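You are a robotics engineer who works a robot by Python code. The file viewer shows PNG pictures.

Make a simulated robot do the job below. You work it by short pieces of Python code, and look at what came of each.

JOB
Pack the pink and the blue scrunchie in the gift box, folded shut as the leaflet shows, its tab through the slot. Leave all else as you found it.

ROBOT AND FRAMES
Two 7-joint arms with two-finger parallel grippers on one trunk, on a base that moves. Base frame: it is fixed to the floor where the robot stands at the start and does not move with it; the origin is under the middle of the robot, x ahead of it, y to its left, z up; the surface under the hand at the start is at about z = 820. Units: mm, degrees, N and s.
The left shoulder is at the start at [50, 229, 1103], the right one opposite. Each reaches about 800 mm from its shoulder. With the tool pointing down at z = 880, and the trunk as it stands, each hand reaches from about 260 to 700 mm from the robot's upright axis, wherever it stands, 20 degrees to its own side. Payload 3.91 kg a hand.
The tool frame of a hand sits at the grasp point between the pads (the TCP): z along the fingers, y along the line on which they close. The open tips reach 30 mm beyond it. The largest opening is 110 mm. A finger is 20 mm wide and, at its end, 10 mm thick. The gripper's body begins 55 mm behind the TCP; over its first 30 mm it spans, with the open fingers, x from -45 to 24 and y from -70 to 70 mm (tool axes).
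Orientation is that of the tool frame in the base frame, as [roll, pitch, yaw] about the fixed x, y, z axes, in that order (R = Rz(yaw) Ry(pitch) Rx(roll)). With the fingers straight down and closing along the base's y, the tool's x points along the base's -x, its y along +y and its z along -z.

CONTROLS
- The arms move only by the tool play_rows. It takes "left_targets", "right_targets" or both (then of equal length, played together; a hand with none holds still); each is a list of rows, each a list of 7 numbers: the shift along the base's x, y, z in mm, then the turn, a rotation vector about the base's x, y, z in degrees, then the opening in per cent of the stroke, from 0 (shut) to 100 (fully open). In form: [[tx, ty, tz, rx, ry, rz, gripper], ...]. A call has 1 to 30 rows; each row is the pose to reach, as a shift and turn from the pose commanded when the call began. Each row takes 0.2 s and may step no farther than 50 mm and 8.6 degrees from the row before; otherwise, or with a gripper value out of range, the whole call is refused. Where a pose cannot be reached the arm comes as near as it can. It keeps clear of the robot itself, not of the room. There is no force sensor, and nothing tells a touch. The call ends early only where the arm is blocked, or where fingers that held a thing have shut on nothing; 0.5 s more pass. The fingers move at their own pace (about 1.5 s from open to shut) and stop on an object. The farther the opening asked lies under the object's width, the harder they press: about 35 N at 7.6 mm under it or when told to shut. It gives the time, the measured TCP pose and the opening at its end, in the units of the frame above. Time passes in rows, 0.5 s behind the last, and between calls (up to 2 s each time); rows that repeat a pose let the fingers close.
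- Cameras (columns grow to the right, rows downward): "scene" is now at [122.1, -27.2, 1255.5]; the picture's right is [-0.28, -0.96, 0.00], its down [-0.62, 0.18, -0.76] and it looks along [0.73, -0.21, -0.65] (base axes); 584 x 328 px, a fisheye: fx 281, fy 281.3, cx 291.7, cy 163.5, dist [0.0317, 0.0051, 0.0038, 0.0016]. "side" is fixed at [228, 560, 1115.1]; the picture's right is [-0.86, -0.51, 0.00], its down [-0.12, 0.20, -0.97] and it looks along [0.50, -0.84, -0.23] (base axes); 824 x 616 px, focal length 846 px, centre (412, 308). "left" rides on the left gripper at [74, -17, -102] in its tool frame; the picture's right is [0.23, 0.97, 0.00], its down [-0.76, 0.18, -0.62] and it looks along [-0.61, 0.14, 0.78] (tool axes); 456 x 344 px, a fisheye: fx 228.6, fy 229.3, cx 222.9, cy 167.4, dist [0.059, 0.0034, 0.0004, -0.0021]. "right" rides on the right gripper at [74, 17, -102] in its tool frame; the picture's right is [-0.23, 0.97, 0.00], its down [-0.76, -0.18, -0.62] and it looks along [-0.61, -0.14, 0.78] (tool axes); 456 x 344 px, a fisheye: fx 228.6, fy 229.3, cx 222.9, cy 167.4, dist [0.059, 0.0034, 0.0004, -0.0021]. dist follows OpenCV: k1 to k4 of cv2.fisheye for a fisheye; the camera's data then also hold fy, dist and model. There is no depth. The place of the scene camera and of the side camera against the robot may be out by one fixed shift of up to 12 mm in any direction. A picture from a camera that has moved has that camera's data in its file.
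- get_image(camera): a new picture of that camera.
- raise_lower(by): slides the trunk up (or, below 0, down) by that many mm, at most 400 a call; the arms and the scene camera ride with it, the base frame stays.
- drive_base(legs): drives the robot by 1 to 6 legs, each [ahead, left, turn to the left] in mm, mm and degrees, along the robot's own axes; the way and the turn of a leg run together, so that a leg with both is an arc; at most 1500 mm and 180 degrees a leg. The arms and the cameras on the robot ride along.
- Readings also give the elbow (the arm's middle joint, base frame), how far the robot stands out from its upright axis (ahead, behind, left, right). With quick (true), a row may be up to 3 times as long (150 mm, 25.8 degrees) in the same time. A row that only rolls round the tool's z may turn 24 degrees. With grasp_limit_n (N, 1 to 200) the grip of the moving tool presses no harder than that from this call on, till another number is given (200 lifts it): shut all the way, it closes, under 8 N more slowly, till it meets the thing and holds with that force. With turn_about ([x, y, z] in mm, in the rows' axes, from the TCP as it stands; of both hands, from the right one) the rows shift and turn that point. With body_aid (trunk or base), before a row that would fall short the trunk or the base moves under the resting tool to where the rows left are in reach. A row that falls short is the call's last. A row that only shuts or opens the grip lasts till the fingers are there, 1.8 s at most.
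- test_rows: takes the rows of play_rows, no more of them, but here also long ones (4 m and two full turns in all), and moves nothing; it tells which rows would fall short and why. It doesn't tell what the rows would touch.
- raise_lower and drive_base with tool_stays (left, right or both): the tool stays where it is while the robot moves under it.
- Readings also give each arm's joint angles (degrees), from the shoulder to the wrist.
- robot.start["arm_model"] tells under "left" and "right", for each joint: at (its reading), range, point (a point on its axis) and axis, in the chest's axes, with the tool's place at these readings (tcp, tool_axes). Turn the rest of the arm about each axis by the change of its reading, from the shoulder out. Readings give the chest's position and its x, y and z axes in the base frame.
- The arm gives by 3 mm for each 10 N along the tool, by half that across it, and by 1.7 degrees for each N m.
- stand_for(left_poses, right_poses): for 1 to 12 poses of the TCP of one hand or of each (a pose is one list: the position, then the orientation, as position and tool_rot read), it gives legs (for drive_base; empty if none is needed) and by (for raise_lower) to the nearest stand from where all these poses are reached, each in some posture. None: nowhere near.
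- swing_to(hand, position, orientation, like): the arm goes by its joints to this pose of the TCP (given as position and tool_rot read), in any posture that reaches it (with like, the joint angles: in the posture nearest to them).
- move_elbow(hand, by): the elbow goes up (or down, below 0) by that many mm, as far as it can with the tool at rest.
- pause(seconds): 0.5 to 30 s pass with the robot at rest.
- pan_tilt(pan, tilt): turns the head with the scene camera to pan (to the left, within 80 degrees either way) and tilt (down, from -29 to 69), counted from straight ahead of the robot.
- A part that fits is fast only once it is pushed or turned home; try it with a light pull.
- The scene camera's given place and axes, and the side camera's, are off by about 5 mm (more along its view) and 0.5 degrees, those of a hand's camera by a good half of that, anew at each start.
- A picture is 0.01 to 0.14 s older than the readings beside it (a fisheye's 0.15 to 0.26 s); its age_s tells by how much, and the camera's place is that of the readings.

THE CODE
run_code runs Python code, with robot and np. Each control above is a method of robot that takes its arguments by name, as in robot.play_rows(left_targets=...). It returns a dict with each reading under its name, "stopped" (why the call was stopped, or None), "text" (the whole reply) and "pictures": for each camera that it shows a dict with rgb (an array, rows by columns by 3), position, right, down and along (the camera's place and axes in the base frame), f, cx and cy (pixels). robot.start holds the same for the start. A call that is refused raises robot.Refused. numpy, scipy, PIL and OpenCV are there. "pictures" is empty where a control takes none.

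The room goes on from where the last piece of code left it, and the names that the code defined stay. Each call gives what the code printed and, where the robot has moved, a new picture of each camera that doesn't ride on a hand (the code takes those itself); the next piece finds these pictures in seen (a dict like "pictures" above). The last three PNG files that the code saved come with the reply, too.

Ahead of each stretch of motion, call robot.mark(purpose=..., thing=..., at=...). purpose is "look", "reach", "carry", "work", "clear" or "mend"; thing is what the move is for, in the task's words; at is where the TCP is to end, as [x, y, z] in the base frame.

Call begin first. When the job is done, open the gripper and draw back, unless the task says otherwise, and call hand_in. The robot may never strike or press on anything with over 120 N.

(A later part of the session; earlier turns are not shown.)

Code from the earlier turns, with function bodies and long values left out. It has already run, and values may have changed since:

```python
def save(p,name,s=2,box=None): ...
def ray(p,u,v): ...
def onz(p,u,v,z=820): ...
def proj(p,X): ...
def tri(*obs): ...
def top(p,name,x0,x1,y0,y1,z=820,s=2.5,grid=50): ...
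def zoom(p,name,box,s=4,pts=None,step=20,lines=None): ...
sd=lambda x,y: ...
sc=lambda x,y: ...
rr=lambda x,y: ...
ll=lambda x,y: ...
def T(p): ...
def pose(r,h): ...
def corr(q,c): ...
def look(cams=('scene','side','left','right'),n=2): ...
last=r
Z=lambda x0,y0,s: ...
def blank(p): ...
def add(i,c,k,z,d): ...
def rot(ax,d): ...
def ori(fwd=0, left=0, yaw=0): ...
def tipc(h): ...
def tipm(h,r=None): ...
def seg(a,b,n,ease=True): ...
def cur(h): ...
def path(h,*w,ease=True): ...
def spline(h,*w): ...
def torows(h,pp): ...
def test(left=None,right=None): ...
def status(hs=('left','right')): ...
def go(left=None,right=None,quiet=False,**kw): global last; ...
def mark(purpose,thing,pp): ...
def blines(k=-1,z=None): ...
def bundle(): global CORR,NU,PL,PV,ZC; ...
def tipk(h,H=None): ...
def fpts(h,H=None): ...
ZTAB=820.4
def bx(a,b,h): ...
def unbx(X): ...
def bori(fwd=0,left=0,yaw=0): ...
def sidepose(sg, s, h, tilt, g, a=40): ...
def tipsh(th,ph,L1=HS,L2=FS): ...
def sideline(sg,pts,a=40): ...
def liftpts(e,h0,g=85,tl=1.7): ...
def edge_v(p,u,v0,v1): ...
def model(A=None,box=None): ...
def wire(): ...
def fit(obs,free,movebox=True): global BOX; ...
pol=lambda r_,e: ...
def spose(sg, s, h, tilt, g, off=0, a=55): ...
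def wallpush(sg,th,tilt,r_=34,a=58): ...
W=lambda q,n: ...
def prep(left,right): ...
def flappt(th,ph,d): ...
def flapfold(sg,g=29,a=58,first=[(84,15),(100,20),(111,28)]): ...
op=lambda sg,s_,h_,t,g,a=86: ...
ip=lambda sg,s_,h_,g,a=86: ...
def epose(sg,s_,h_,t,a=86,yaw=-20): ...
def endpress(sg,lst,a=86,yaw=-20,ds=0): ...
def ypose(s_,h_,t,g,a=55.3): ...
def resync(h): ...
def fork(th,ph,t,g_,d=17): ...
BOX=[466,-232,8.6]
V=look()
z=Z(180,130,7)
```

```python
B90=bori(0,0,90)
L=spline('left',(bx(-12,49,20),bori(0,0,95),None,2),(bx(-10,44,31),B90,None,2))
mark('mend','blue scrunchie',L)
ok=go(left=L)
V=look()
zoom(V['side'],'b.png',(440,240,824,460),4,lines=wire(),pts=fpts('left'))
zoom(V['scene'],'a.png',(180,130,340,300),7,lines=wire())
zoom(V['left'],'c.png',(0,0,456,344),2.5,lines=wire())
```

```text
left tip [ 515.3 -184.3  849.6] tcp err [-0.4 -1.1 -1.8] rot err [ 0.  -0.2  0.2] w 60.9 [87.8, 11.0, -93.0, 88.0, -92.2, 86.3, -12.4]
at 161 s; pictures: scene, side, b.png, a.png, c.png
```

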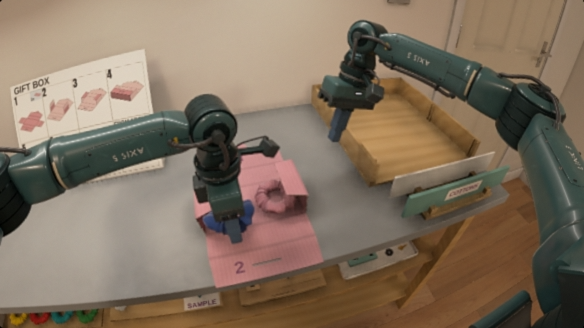

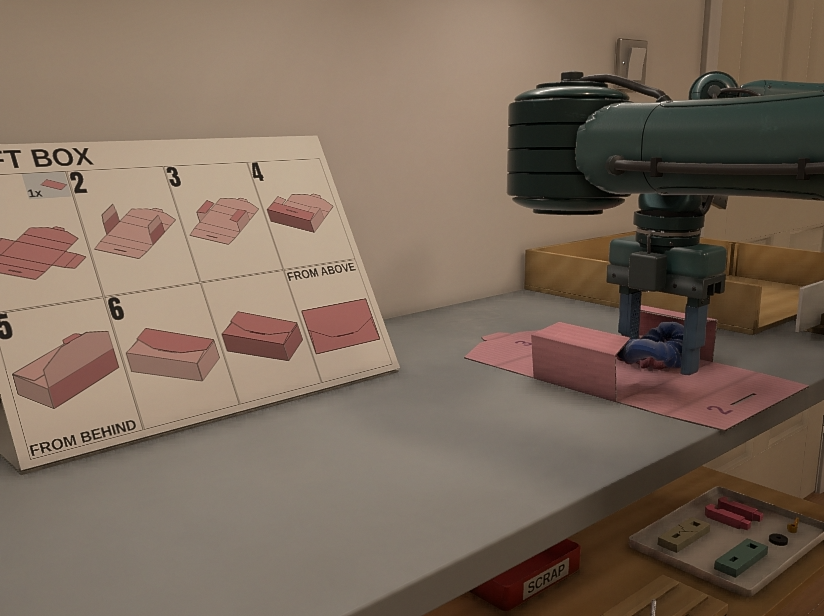

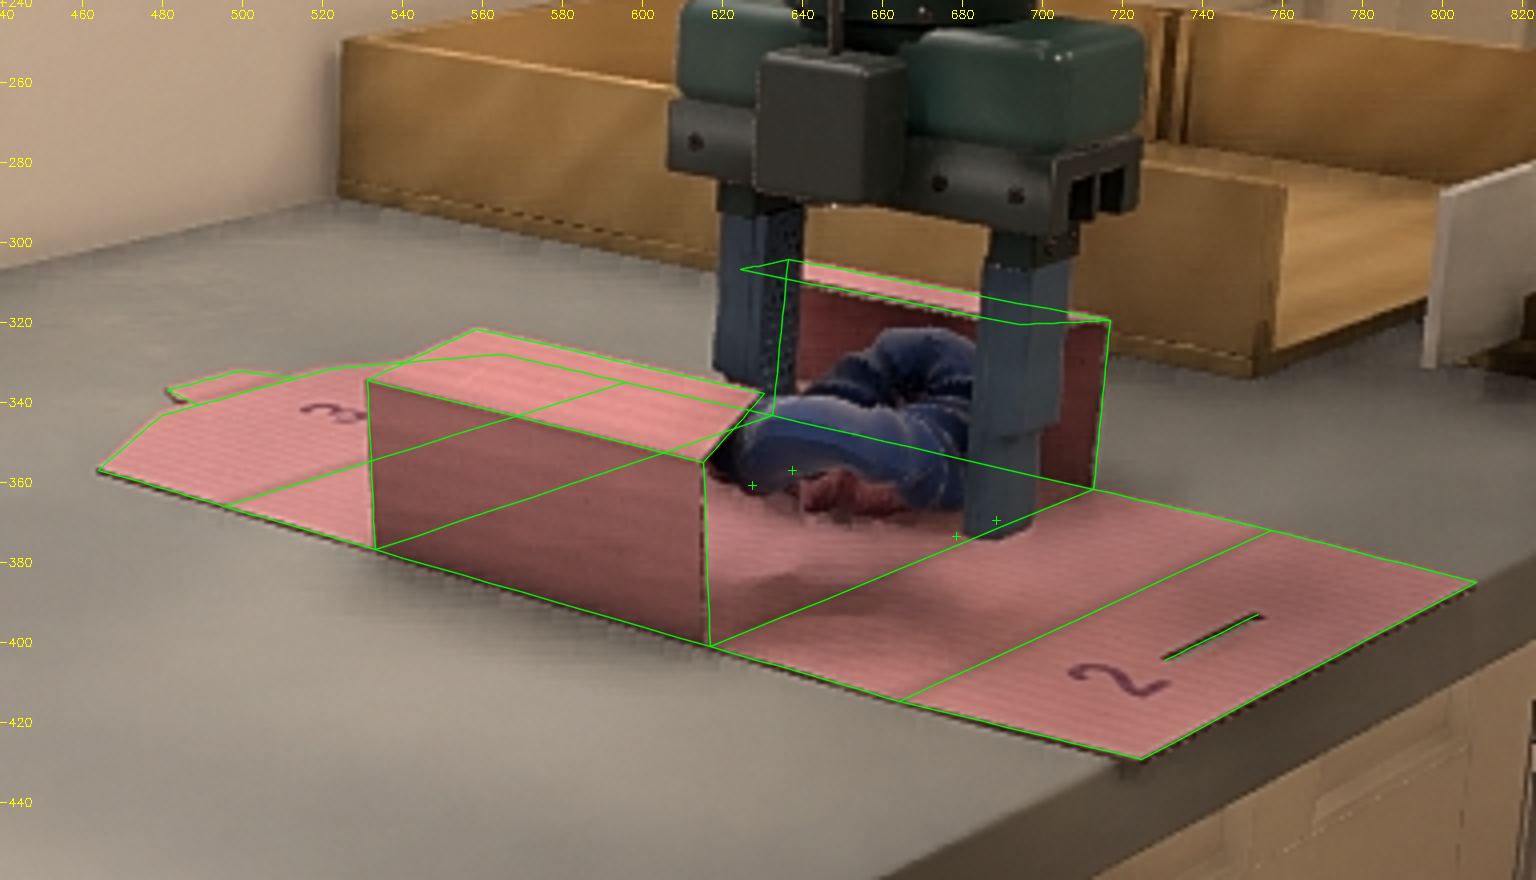

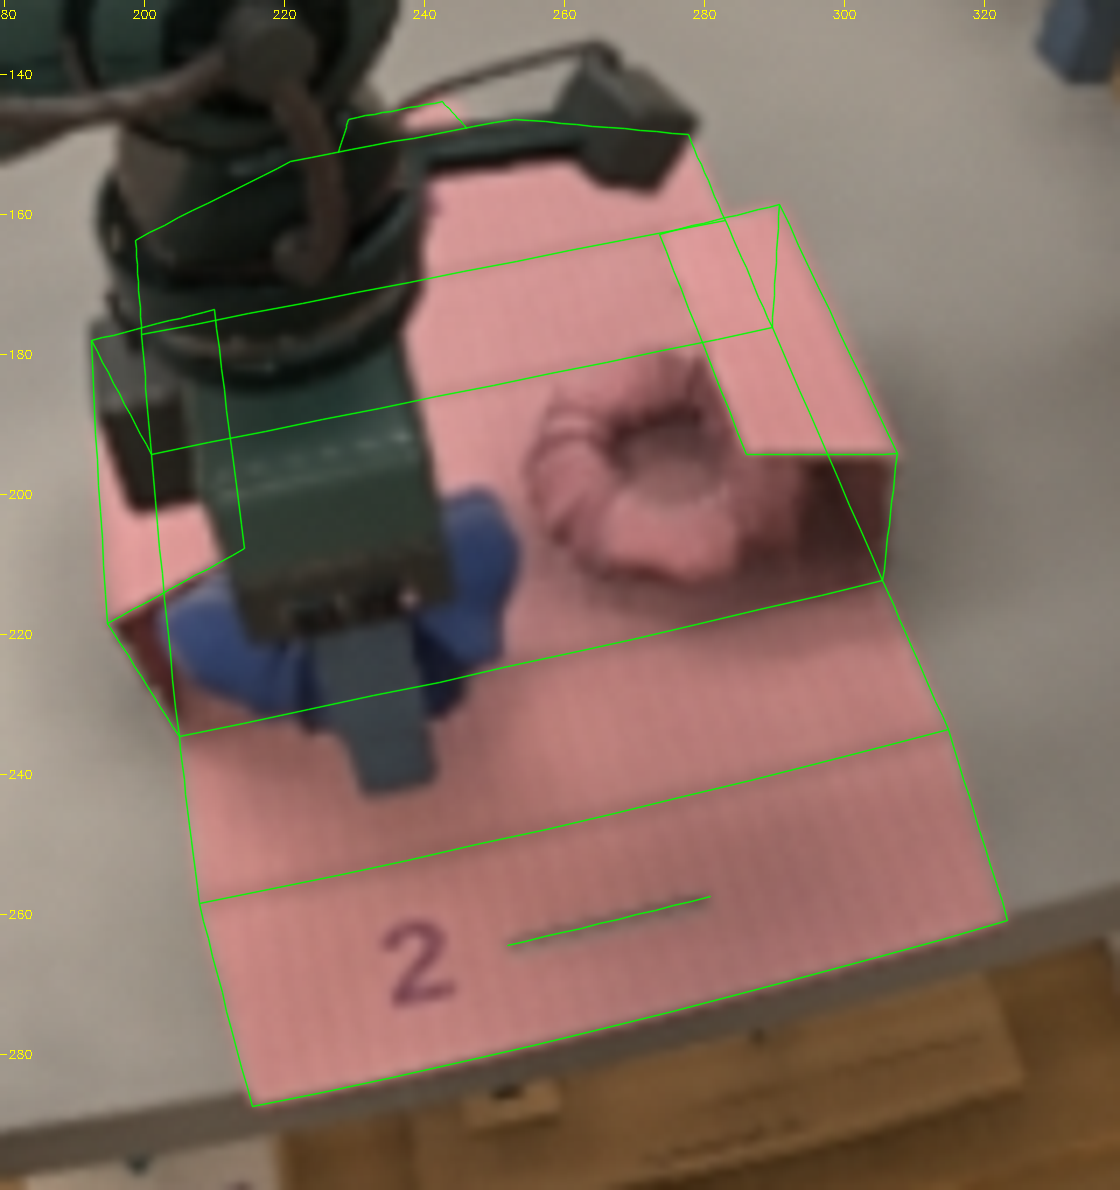

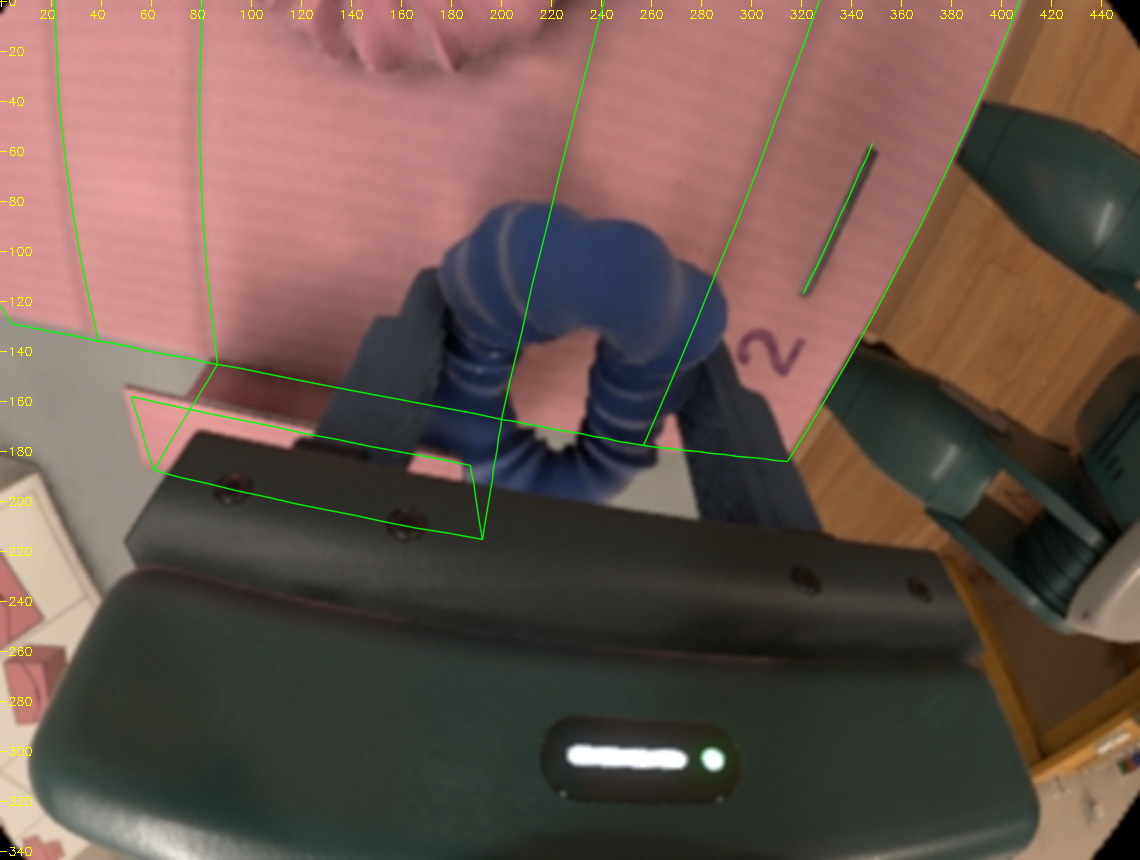

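```python
L=spline('left',(bx(-9,45,11),None,None,2),(bx(5,45,9),None,None,1),(bx(52,46,9),None,None,3),(bx(56,48,6),None,None,1))
mark('carry','blue scrunchie',L)
ok=go(left=L)
V=look()
zoom(V['side'],'b.png',(440,240,824,460),4,lines=wire(),pts=fpts('left'))
zoom(V['scene'],'a.png',(180,130,340,300),7,lines=wire())
zoom(V['left'],'c.png',(0,0,456,344),2.5,lines=wire())
```

```text
left tip [ 580.7 -179.3  825.2] tcp err [-0.9 -1.  -1.2] rot err [ 0.  -0.1  0.2] w 60.9 [85.4, 6.4, -93.8, 69.4, -92.8, 84.2, -26.1]
at 162 s; pictures: scene, side, b.png, a.png, c.png
```

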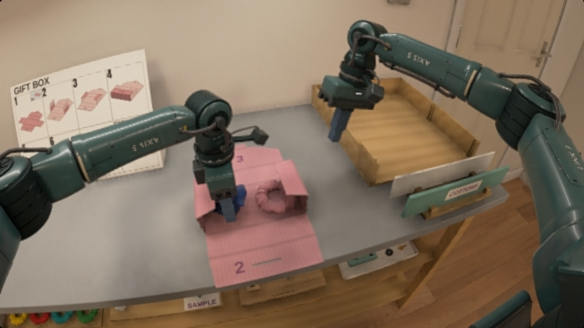

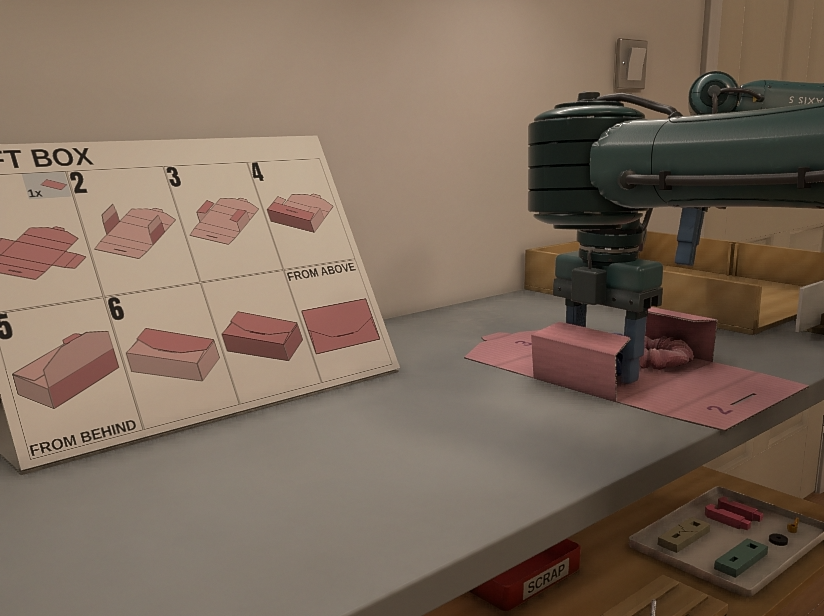

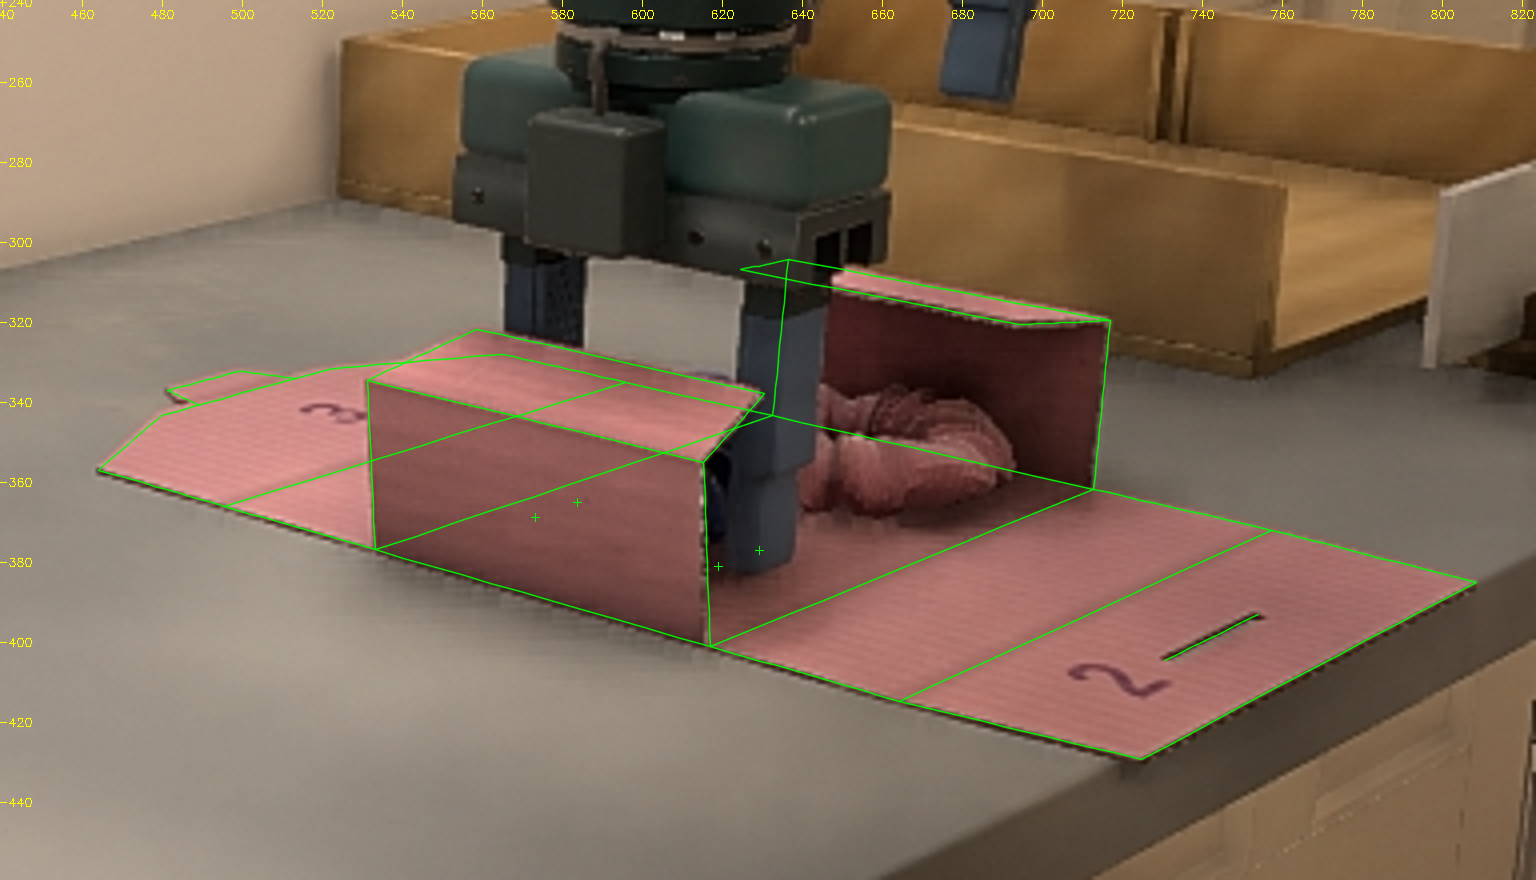

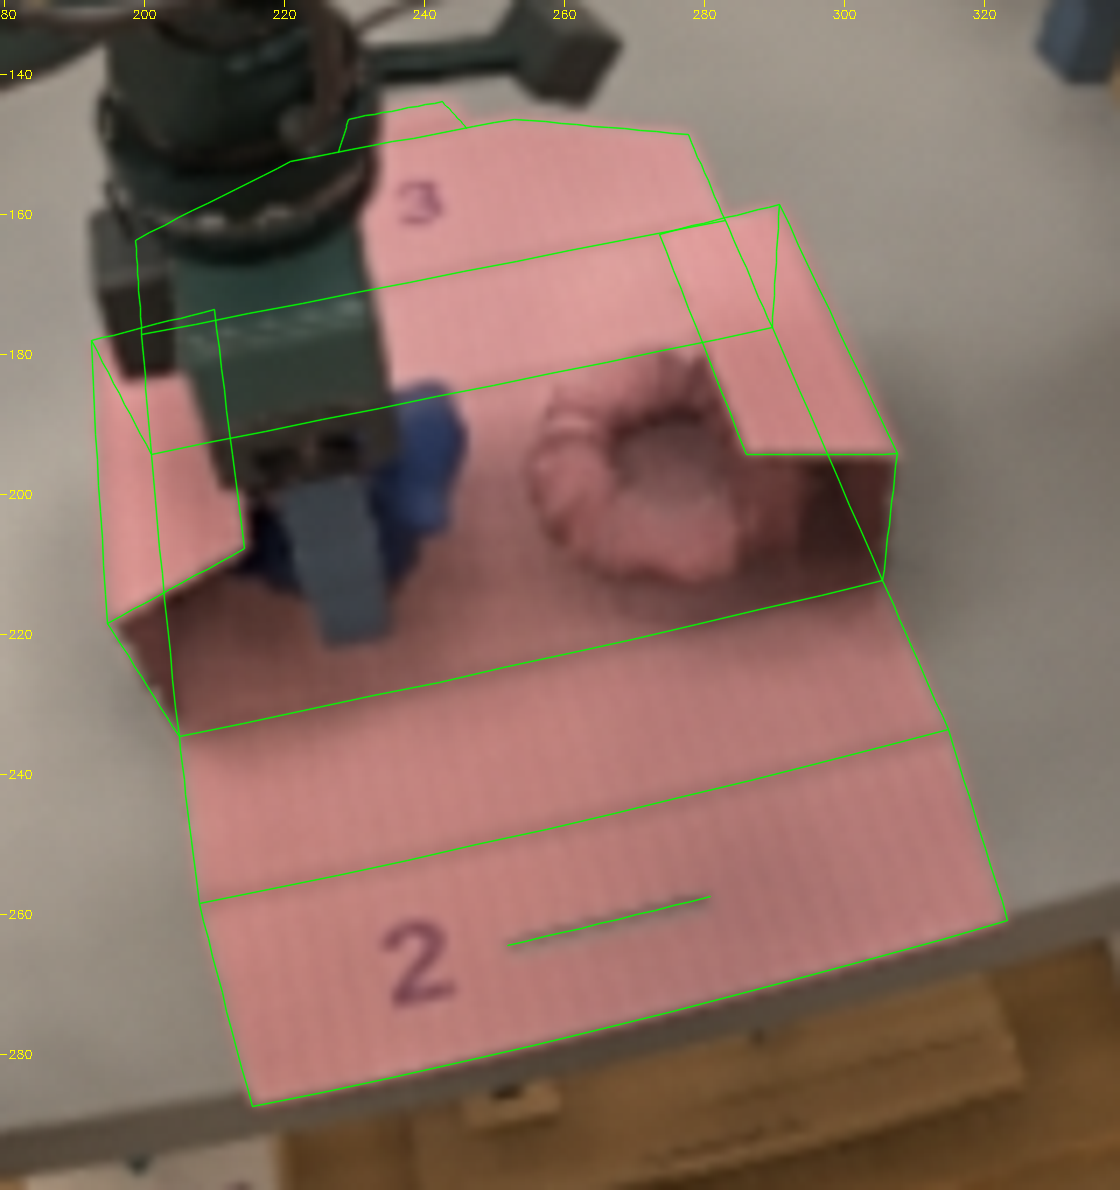

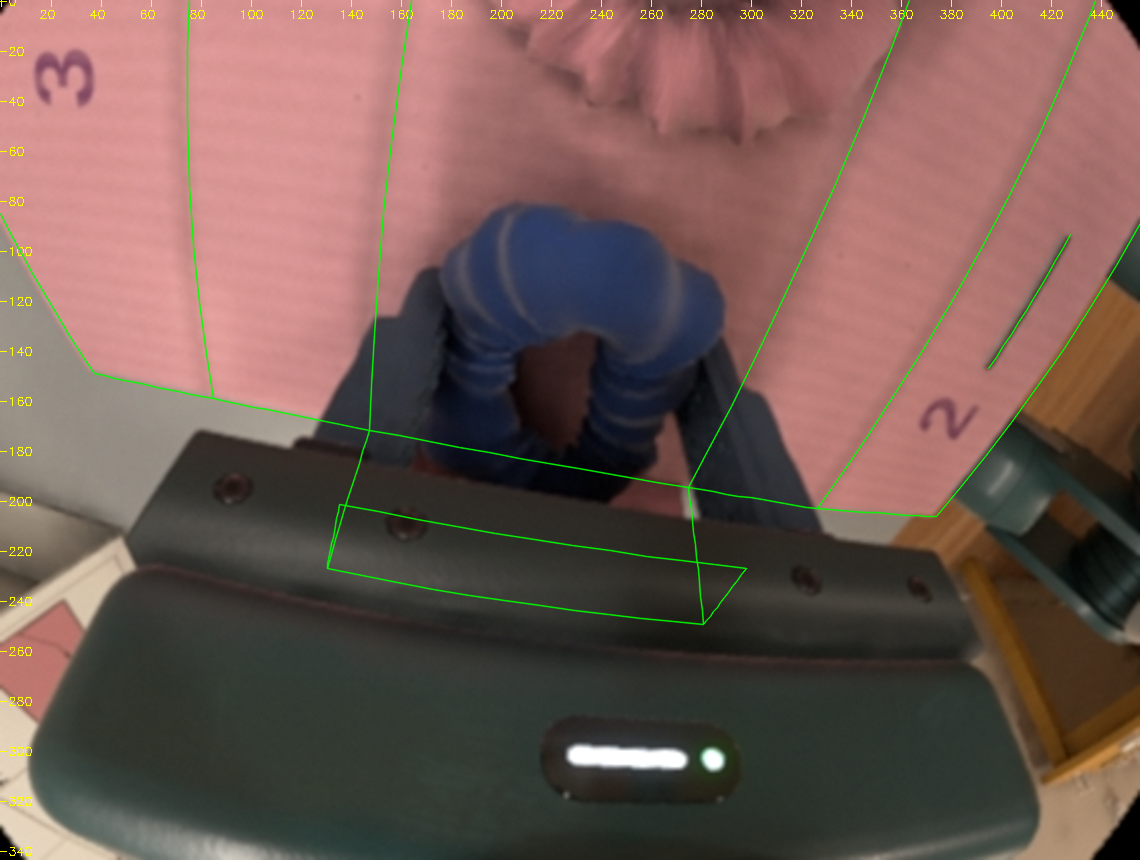

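```python
L=path('left',(bx(56,49,0),None,None,2),(bx(56-74,49+10,0),None,None,7))
mark('mend','gift box',L)
ok=go(left=L)
V=look()
BOX0=list(BOX);o=bx(-74,10,0);BOX=[o[0],o[1],BOX[2]]
zoom(V['side'],'b.png',(440,240,824,460),4,lines=wire(),pts=fpts('left'))
zoom(V['scene'],'a.png',(170,150,350,328),6,lines=wire())
zoom(V['left'],'c.png',(0,0,456,344),2.5,lines=wire())
```

```text
left tip [ 506.  -169.7  822.5] tcp err [-1.4 -1.5  2.1] rot err [ 0.  -0.2  0.2] w 60.7 [85.2, 13.7, -95.0, 91.1, -95.0, 83.8, -11.6]
at 164 s; pictures: scene, side, b.png, a.png, c.png
```

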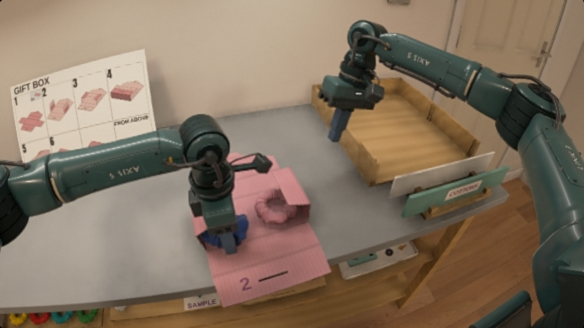

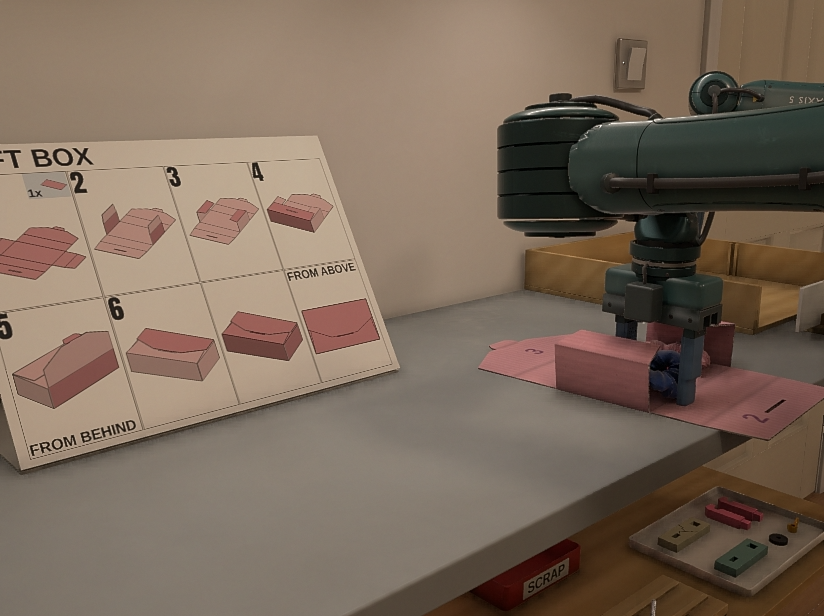

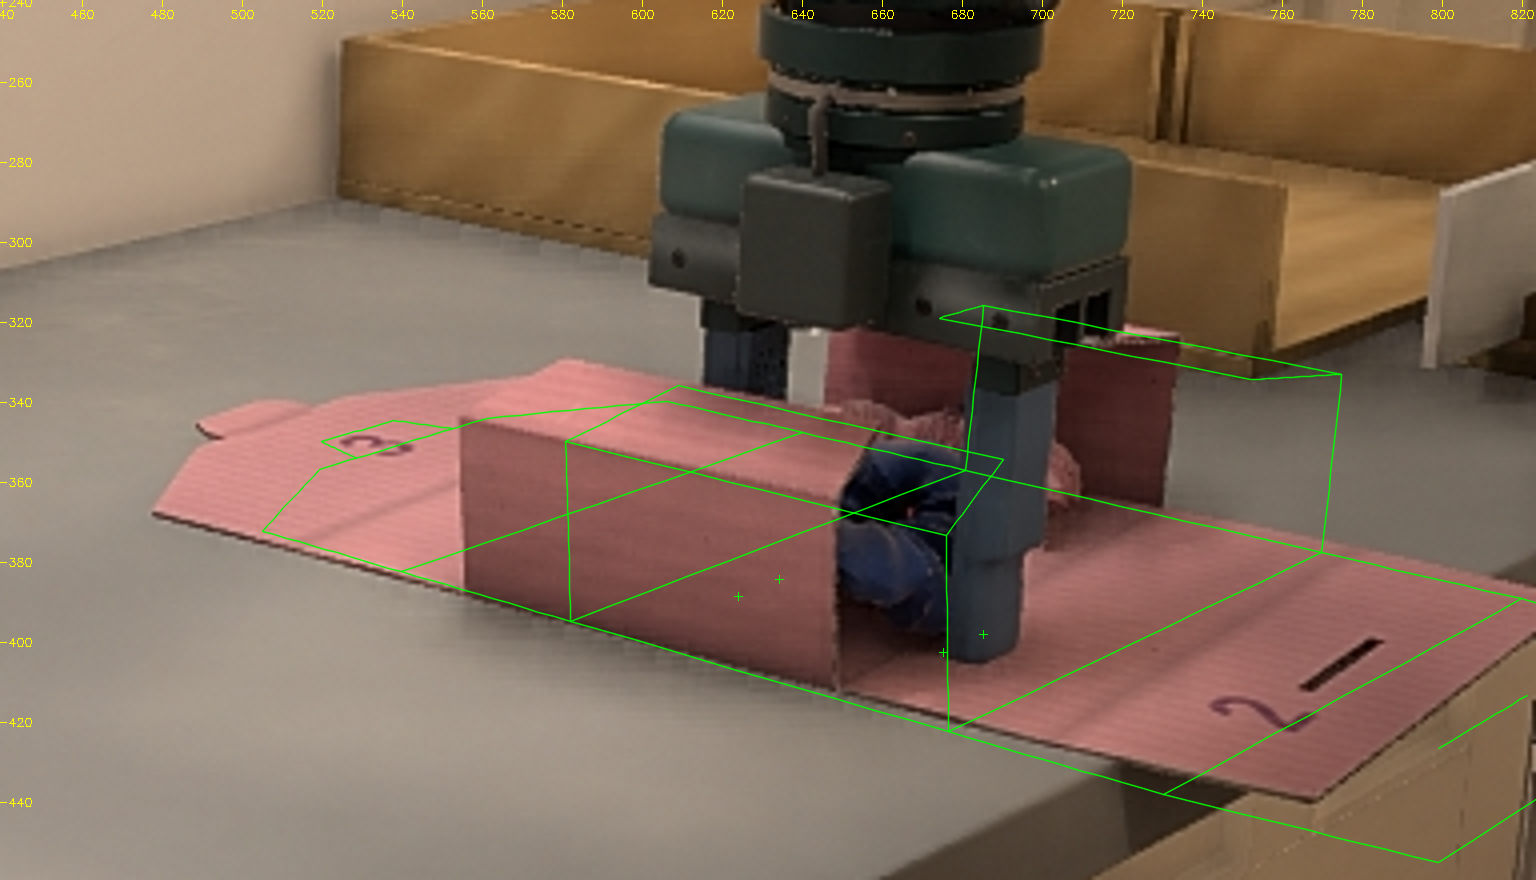

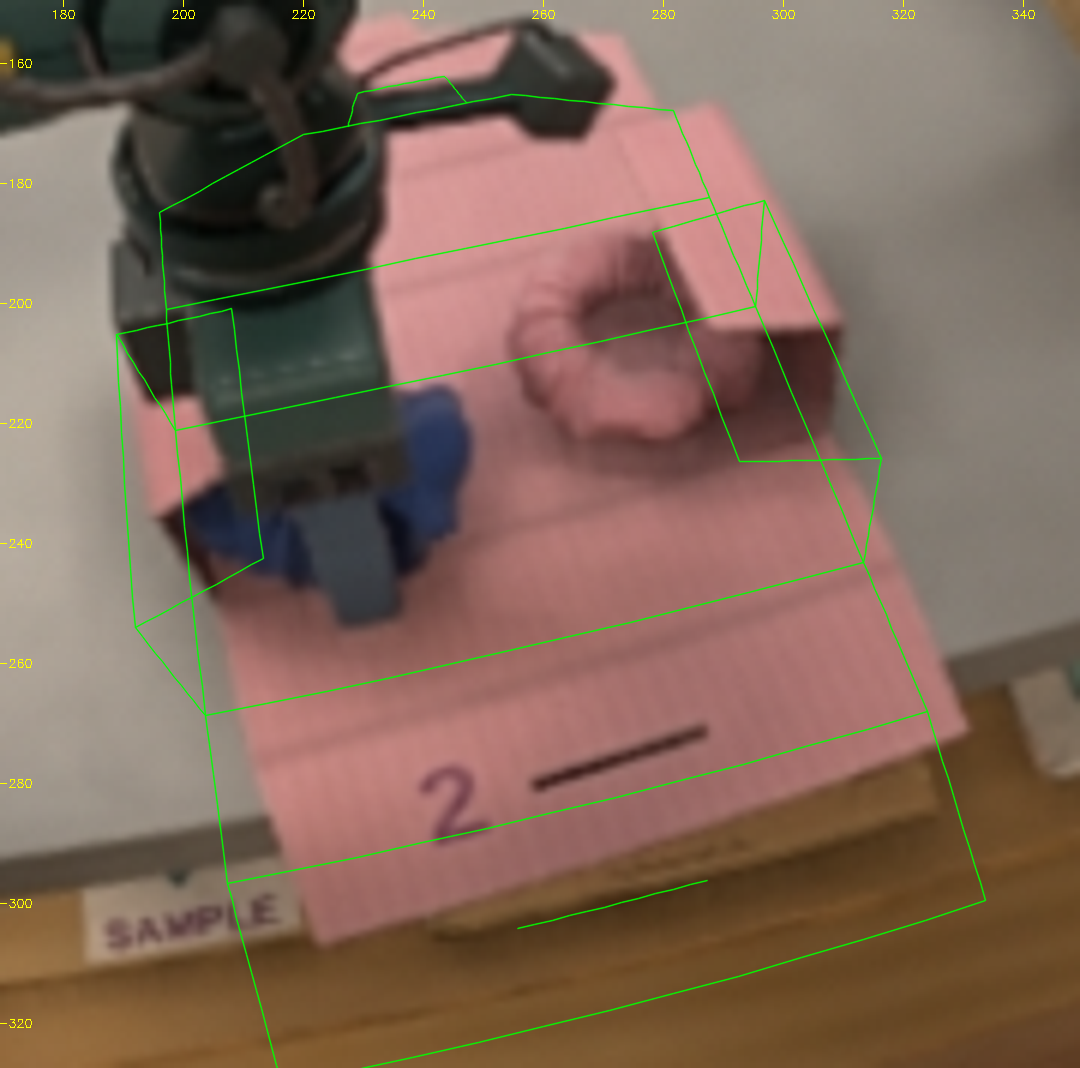

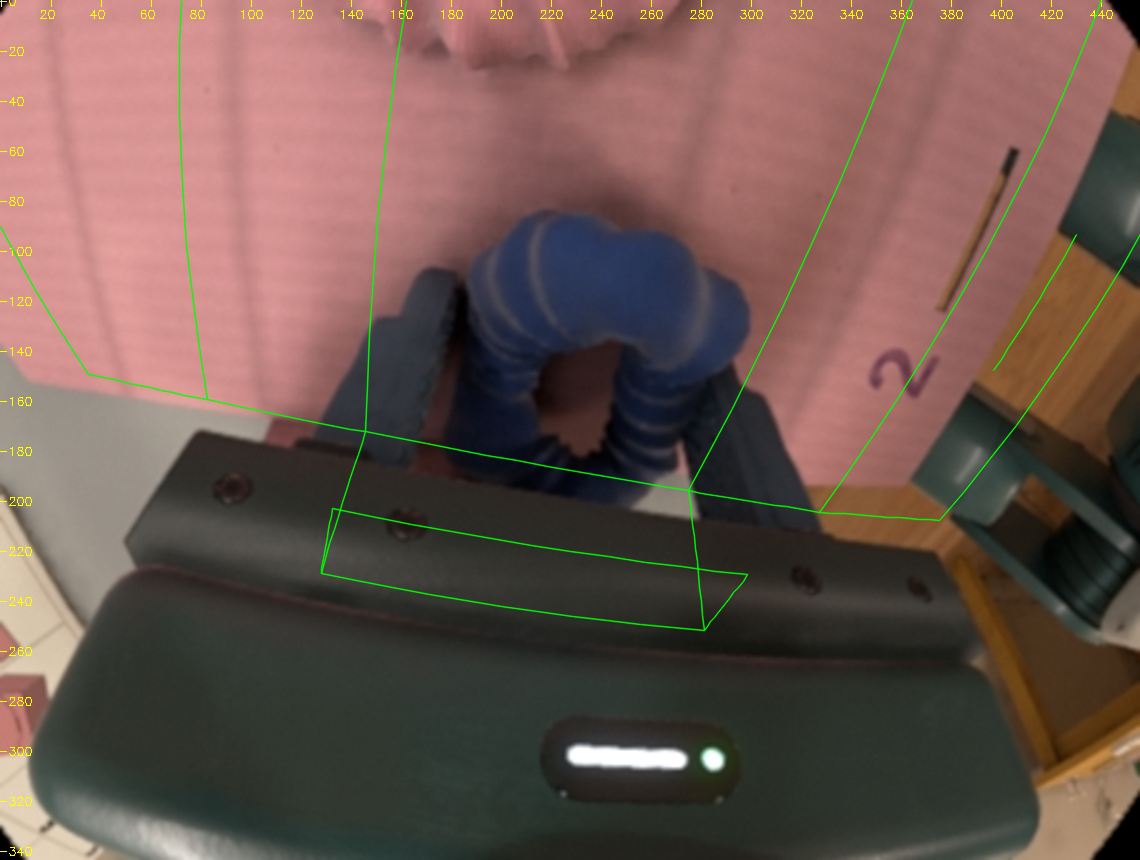

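```python
fit([(V['side'],Z(440,240,4),{'Lid_l':(152,513),'B_bl':(464,589),'B_fl':(840,692),'Lw_b':(460,417),'Lw_f':(835,503),'Lf_b':(560,360),'F_l':(1316,800),'Rw_f':(1181,336),'B_fr':(1163,508)}),
(V['scene'],Z(170,150,6),{'F_l':(318,947),'F_r':(968,731),'B_fr':(828,440),'Rw_f':(841,324),'Rf_f':(708,328),'Rw_b':(719,102),'Lw_f':(157,517)})],['L1','L2','R1','R2'],True)
print(unbx(tipm('left')),unbx(tipk('left')[0]),model()['F_l'],model()['F_r'])
zoom(V['left'],'c.png',(0,0,456,344),2.5,lines=wire())
```

```text
[ 494.2 -224.     5.2] {'L1': 82.2, 'L2': 84.2, 'R1': 87.2, 'R2': 82.6, 'F1': 0.0, 'F2': 0.4, 'B1': 0.0, 'B2': 0.0, 'B3': 0.0}
{'0Lid_l': (-0.1, -0.2), '0B_bl': (-0.1, 0.8), '0B_fl': (-0.3, -0.9), '0Lw_b': (-0.4, -0.1), '0Lw_f': (0.4, -1.1), '0Lf_b': (0.6, -0.0), '0F_l': (-0.6, -0.4), '0Rw_f': (-0.2, 0.2), '0B_fr': (0.1, 0.2), '1F_l': (0.1, 0.6), '1F_r': (0.4, 0.1), '1B_fr': (0.2, -1.0), '1Rw_f': (0.3, 0.3), '1Rf_f': (0.7, 0.1), '1Rw_b': (-0.8, 0.4), '1Lw_f': (-1.1, 1.1)}
[16.73709466 52.9913283   2.10018277] [18.73164196 53.8061272   3.5352033 ] [ 370.82219107 -139.53331346  821.52166812] [ 388.10076246 -329.34851562  821.52166812]
at 164 s; pictures: c.png
```

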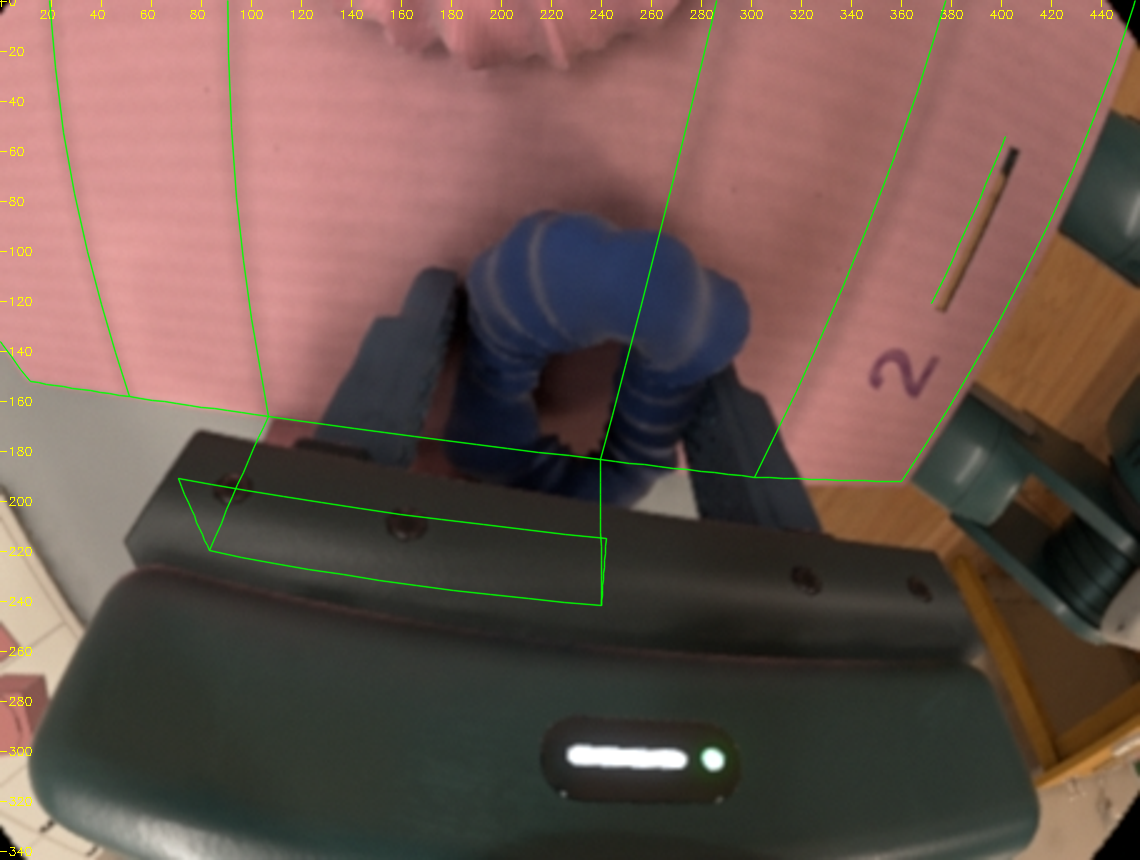

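```python
B90=bori(0,0,90)
L=spline('left',(bx(20,49,8),B90,None,2),(bx(52,47,8),None,None,3),(bx(57,49,5),None,None,1))
mark('carry','blue scrunchie',L)
ok=go(left=L)
L=path('left',(None,None,102,1))
mark('clear','blue scrunchie',L)
ok=go(left=L)
V=look()
zoom(V['side'],'b.png',(440,240,824,460),4,lines=wire(),pts=fpts('left'))
zoom(V['scene'],'a.png',(170,150,350,328),6,lines=wire())
zoom(V['left'],'c.png',(0,0,456,344),2.5,lines=wire())
```

```text
left tip [ 546.9 -172.2  824.9] tcp err [ 0.4 -2.1 -0.5] rot err [-0.1  0.1 -0.1] w 61.1 [85.3, 10.9, -94.1, 80.8, -93.7, 84.4, -15.1]
left tip [ 546.6 -172.4  824.9] tcp err [ 0.1 -2.3 -0.5] rot err [-0.1  0.1 -0.2] w 101.7 [85.3, 10.9, -94.1, 80.9, -93.7, 84.3, -15.0]
at 167 s; pictures: scene, side, b.png, a.png, c.png
```

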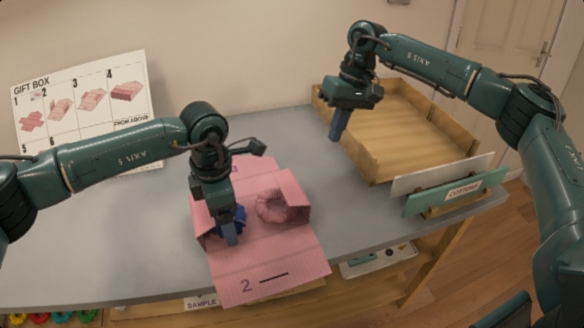

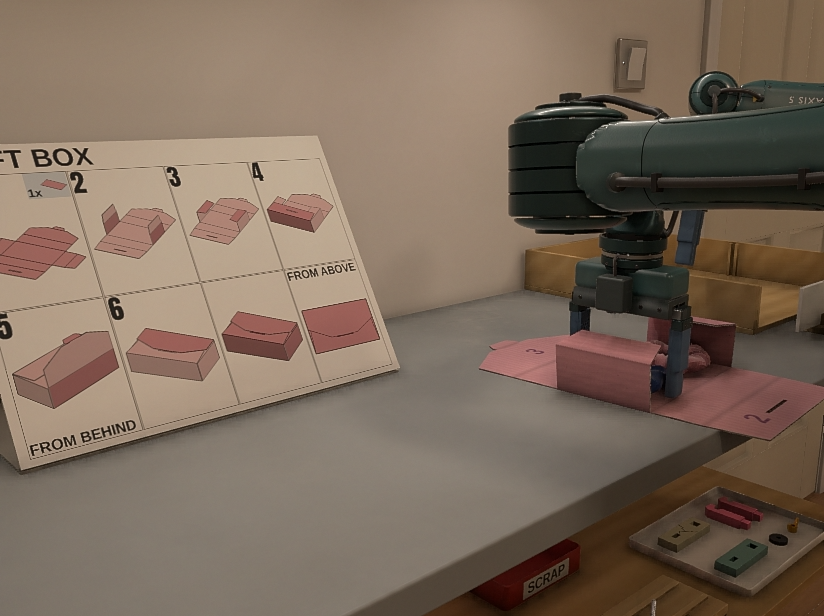

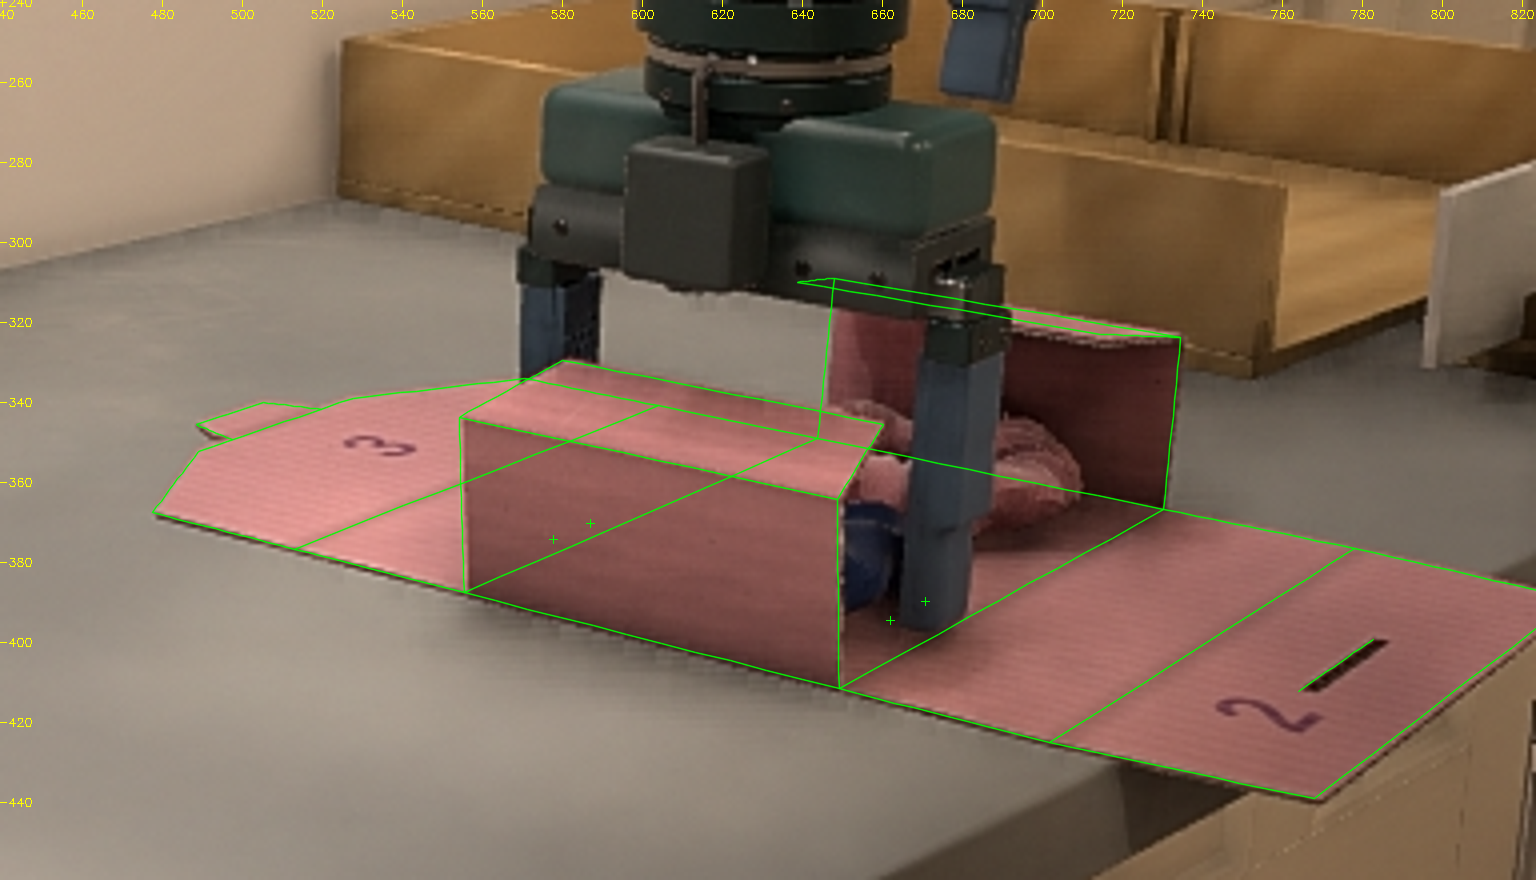

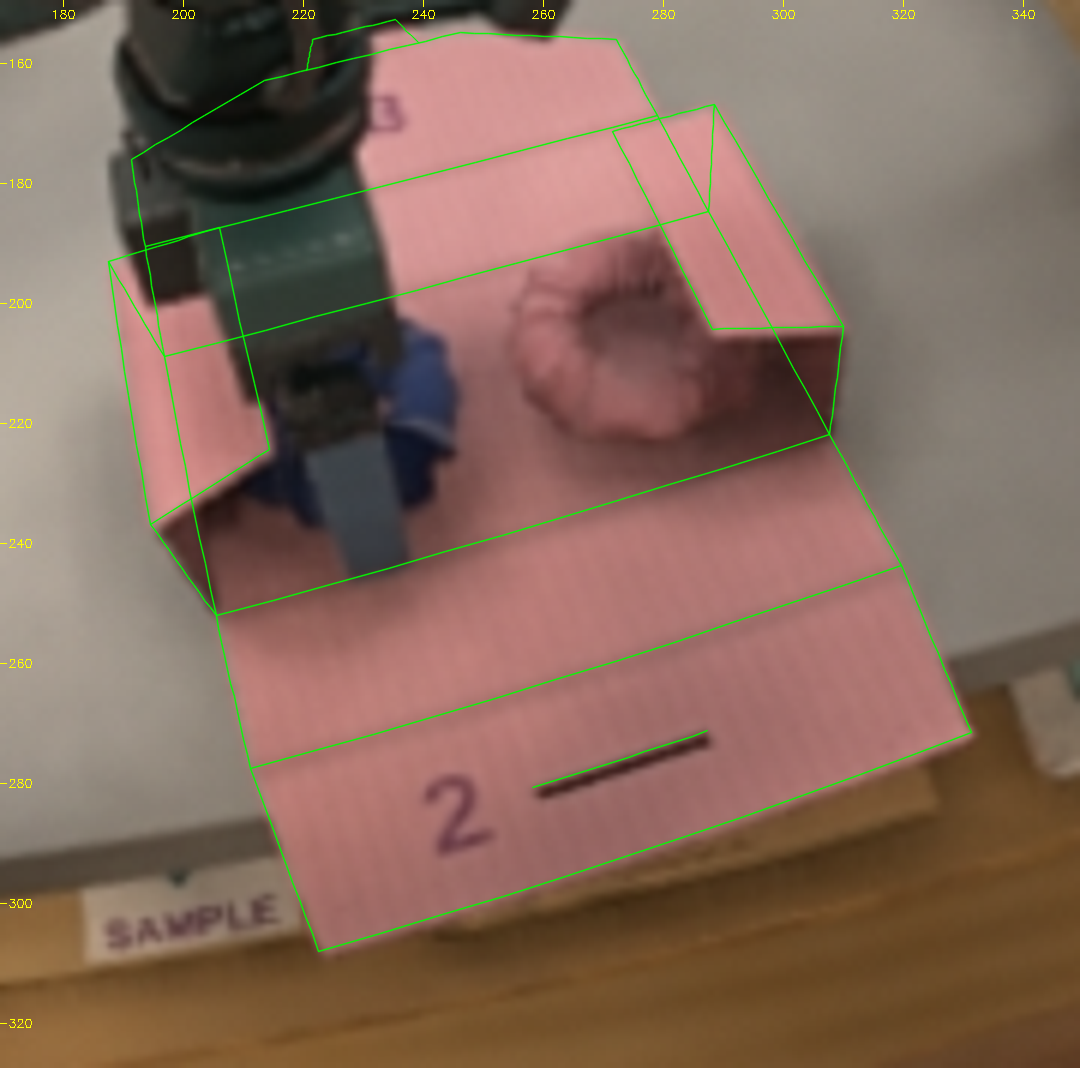

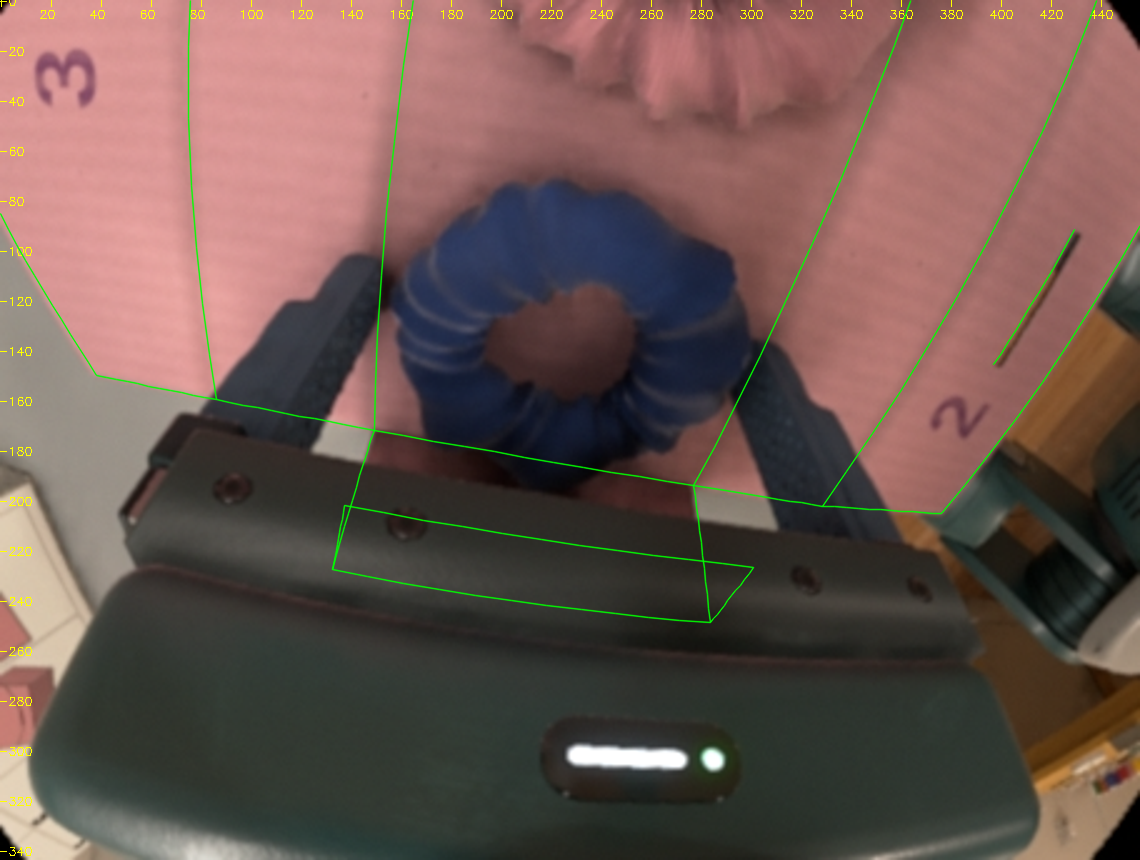

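```python
print(last['text'])
print([ (j['range']) for j in robot.start['arm_model']['left']['joints']] if 'joints' in robot.start['arm_model']['left'] else robot.start['arm_model']['left'])
for f in (0,10,15,20,25):
    print(f);test(right=path('right',(bx(255,0,40),bori(f,0,0),60,5),(bx(255,0,2),None,None,1)))
```

```text
clock: 166.9
left_position: [473.5, -323.0, 854.9]
left_tool_rot: [179.9, -0.1, -101.8]
left_width: 101.7
left_joint angles: [85.3, 10.9, -94.1, 80.9, -93.7, 84.3, -15.0]
left_elbow: [435.0, -24.7, 1078.1]
right_position: [477.2, -588.9, 944.1]
right_tool_rot: [165.1, 0.3, 171.3]
right_width: 0.0
right_joint angles: [91.1, 44.4, -87.0, 72.0, -76.5, 88.4, -159.8]
right_elbow: [170.4, -675.0, 1107.5]
left joints allow a turn about the tool's z of: [150.0, -190.0]
trunk travel left (down, up): [-324.0, 179.0]
robot x, y, heading: [18.0, -180.8, -16.5]
stands out: [607.0, 295.0, 328.0, 493.0]
chest position: [17.4, -181.4, 1102.9]
chest axes: [[0.9592, -0.2826, 0.0], [0.2826, 0.9592, 0.0], [0.0, 0.0, 1.0]]
head pan, tilt: [-16.3, 40.3]
{'at': [103.08, 28.81, -79.22, 89.68, -78.14, 106.88, -116.24], 'range': [[-66.0, 170.0], [-23.0, 147.0], [-147.0, 147.0], [2.0, 144.0], [-164.0, 164.0], [-115.0, 115.0], [-172.0, 172.0]], 'point': [[50.0, 164.6, 0.0], [50.0, 229.0, 0.0], [129.4, 273.8, 18.4], [323.0, 361.2, 67.2], [380.6, 288.6, 99.1], [467.1, 113.5, 158.3], [467.1, 113.5, 103.3]], 'axis': [[0.0, -1.0, 0.0], [-0.2263, 0.0, 0.9741], [-0.8535, -0.482, -0.1983], [0.3101, -0.1639, -0.9365], [-0.4236, 0.858, -0.2904], [0.8967, 0.4427, 0.0], [0.0, 0.0, 1.0]], 'slides': [False, False, False, False, False, False, False], 'tcp': [467.1, 113.5, -31.7], 'tool_axes': [[-1.0, -0.0006, 0.0], [-0.0006, 1.0, 0.0], [0.0, 0.0, -1.0]]}
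0
right hand would fall short: row 7, 8, 9 (row 7: joint 7 at its end (1 is at the shoulder); short by 26.0 mm and 2.0 degrees; no clear posture reaches the last pose from here; it does with the base 100.0 mm ahead and 0.0 to the left; with body_aid the robot looks for a place from which the rows are in reach)
10
right hand would fall short: row 8, 9 (row 8: the arm is stretched; short by 15.0 mm and 1.0 degrees; no clear posture reaches the last pose from here; it does with the base 100.0 mm ahead and 0.0 to the left; it does with the tool turned by [16.0, -25.0, 4.0] degrees about the base axes; with body_aid the robot looks for a place from which the rows are in reach)
15
every row is in reach
20
every row is in reach
25
every row is in reach
at 167 s; pictures: scene, side
```

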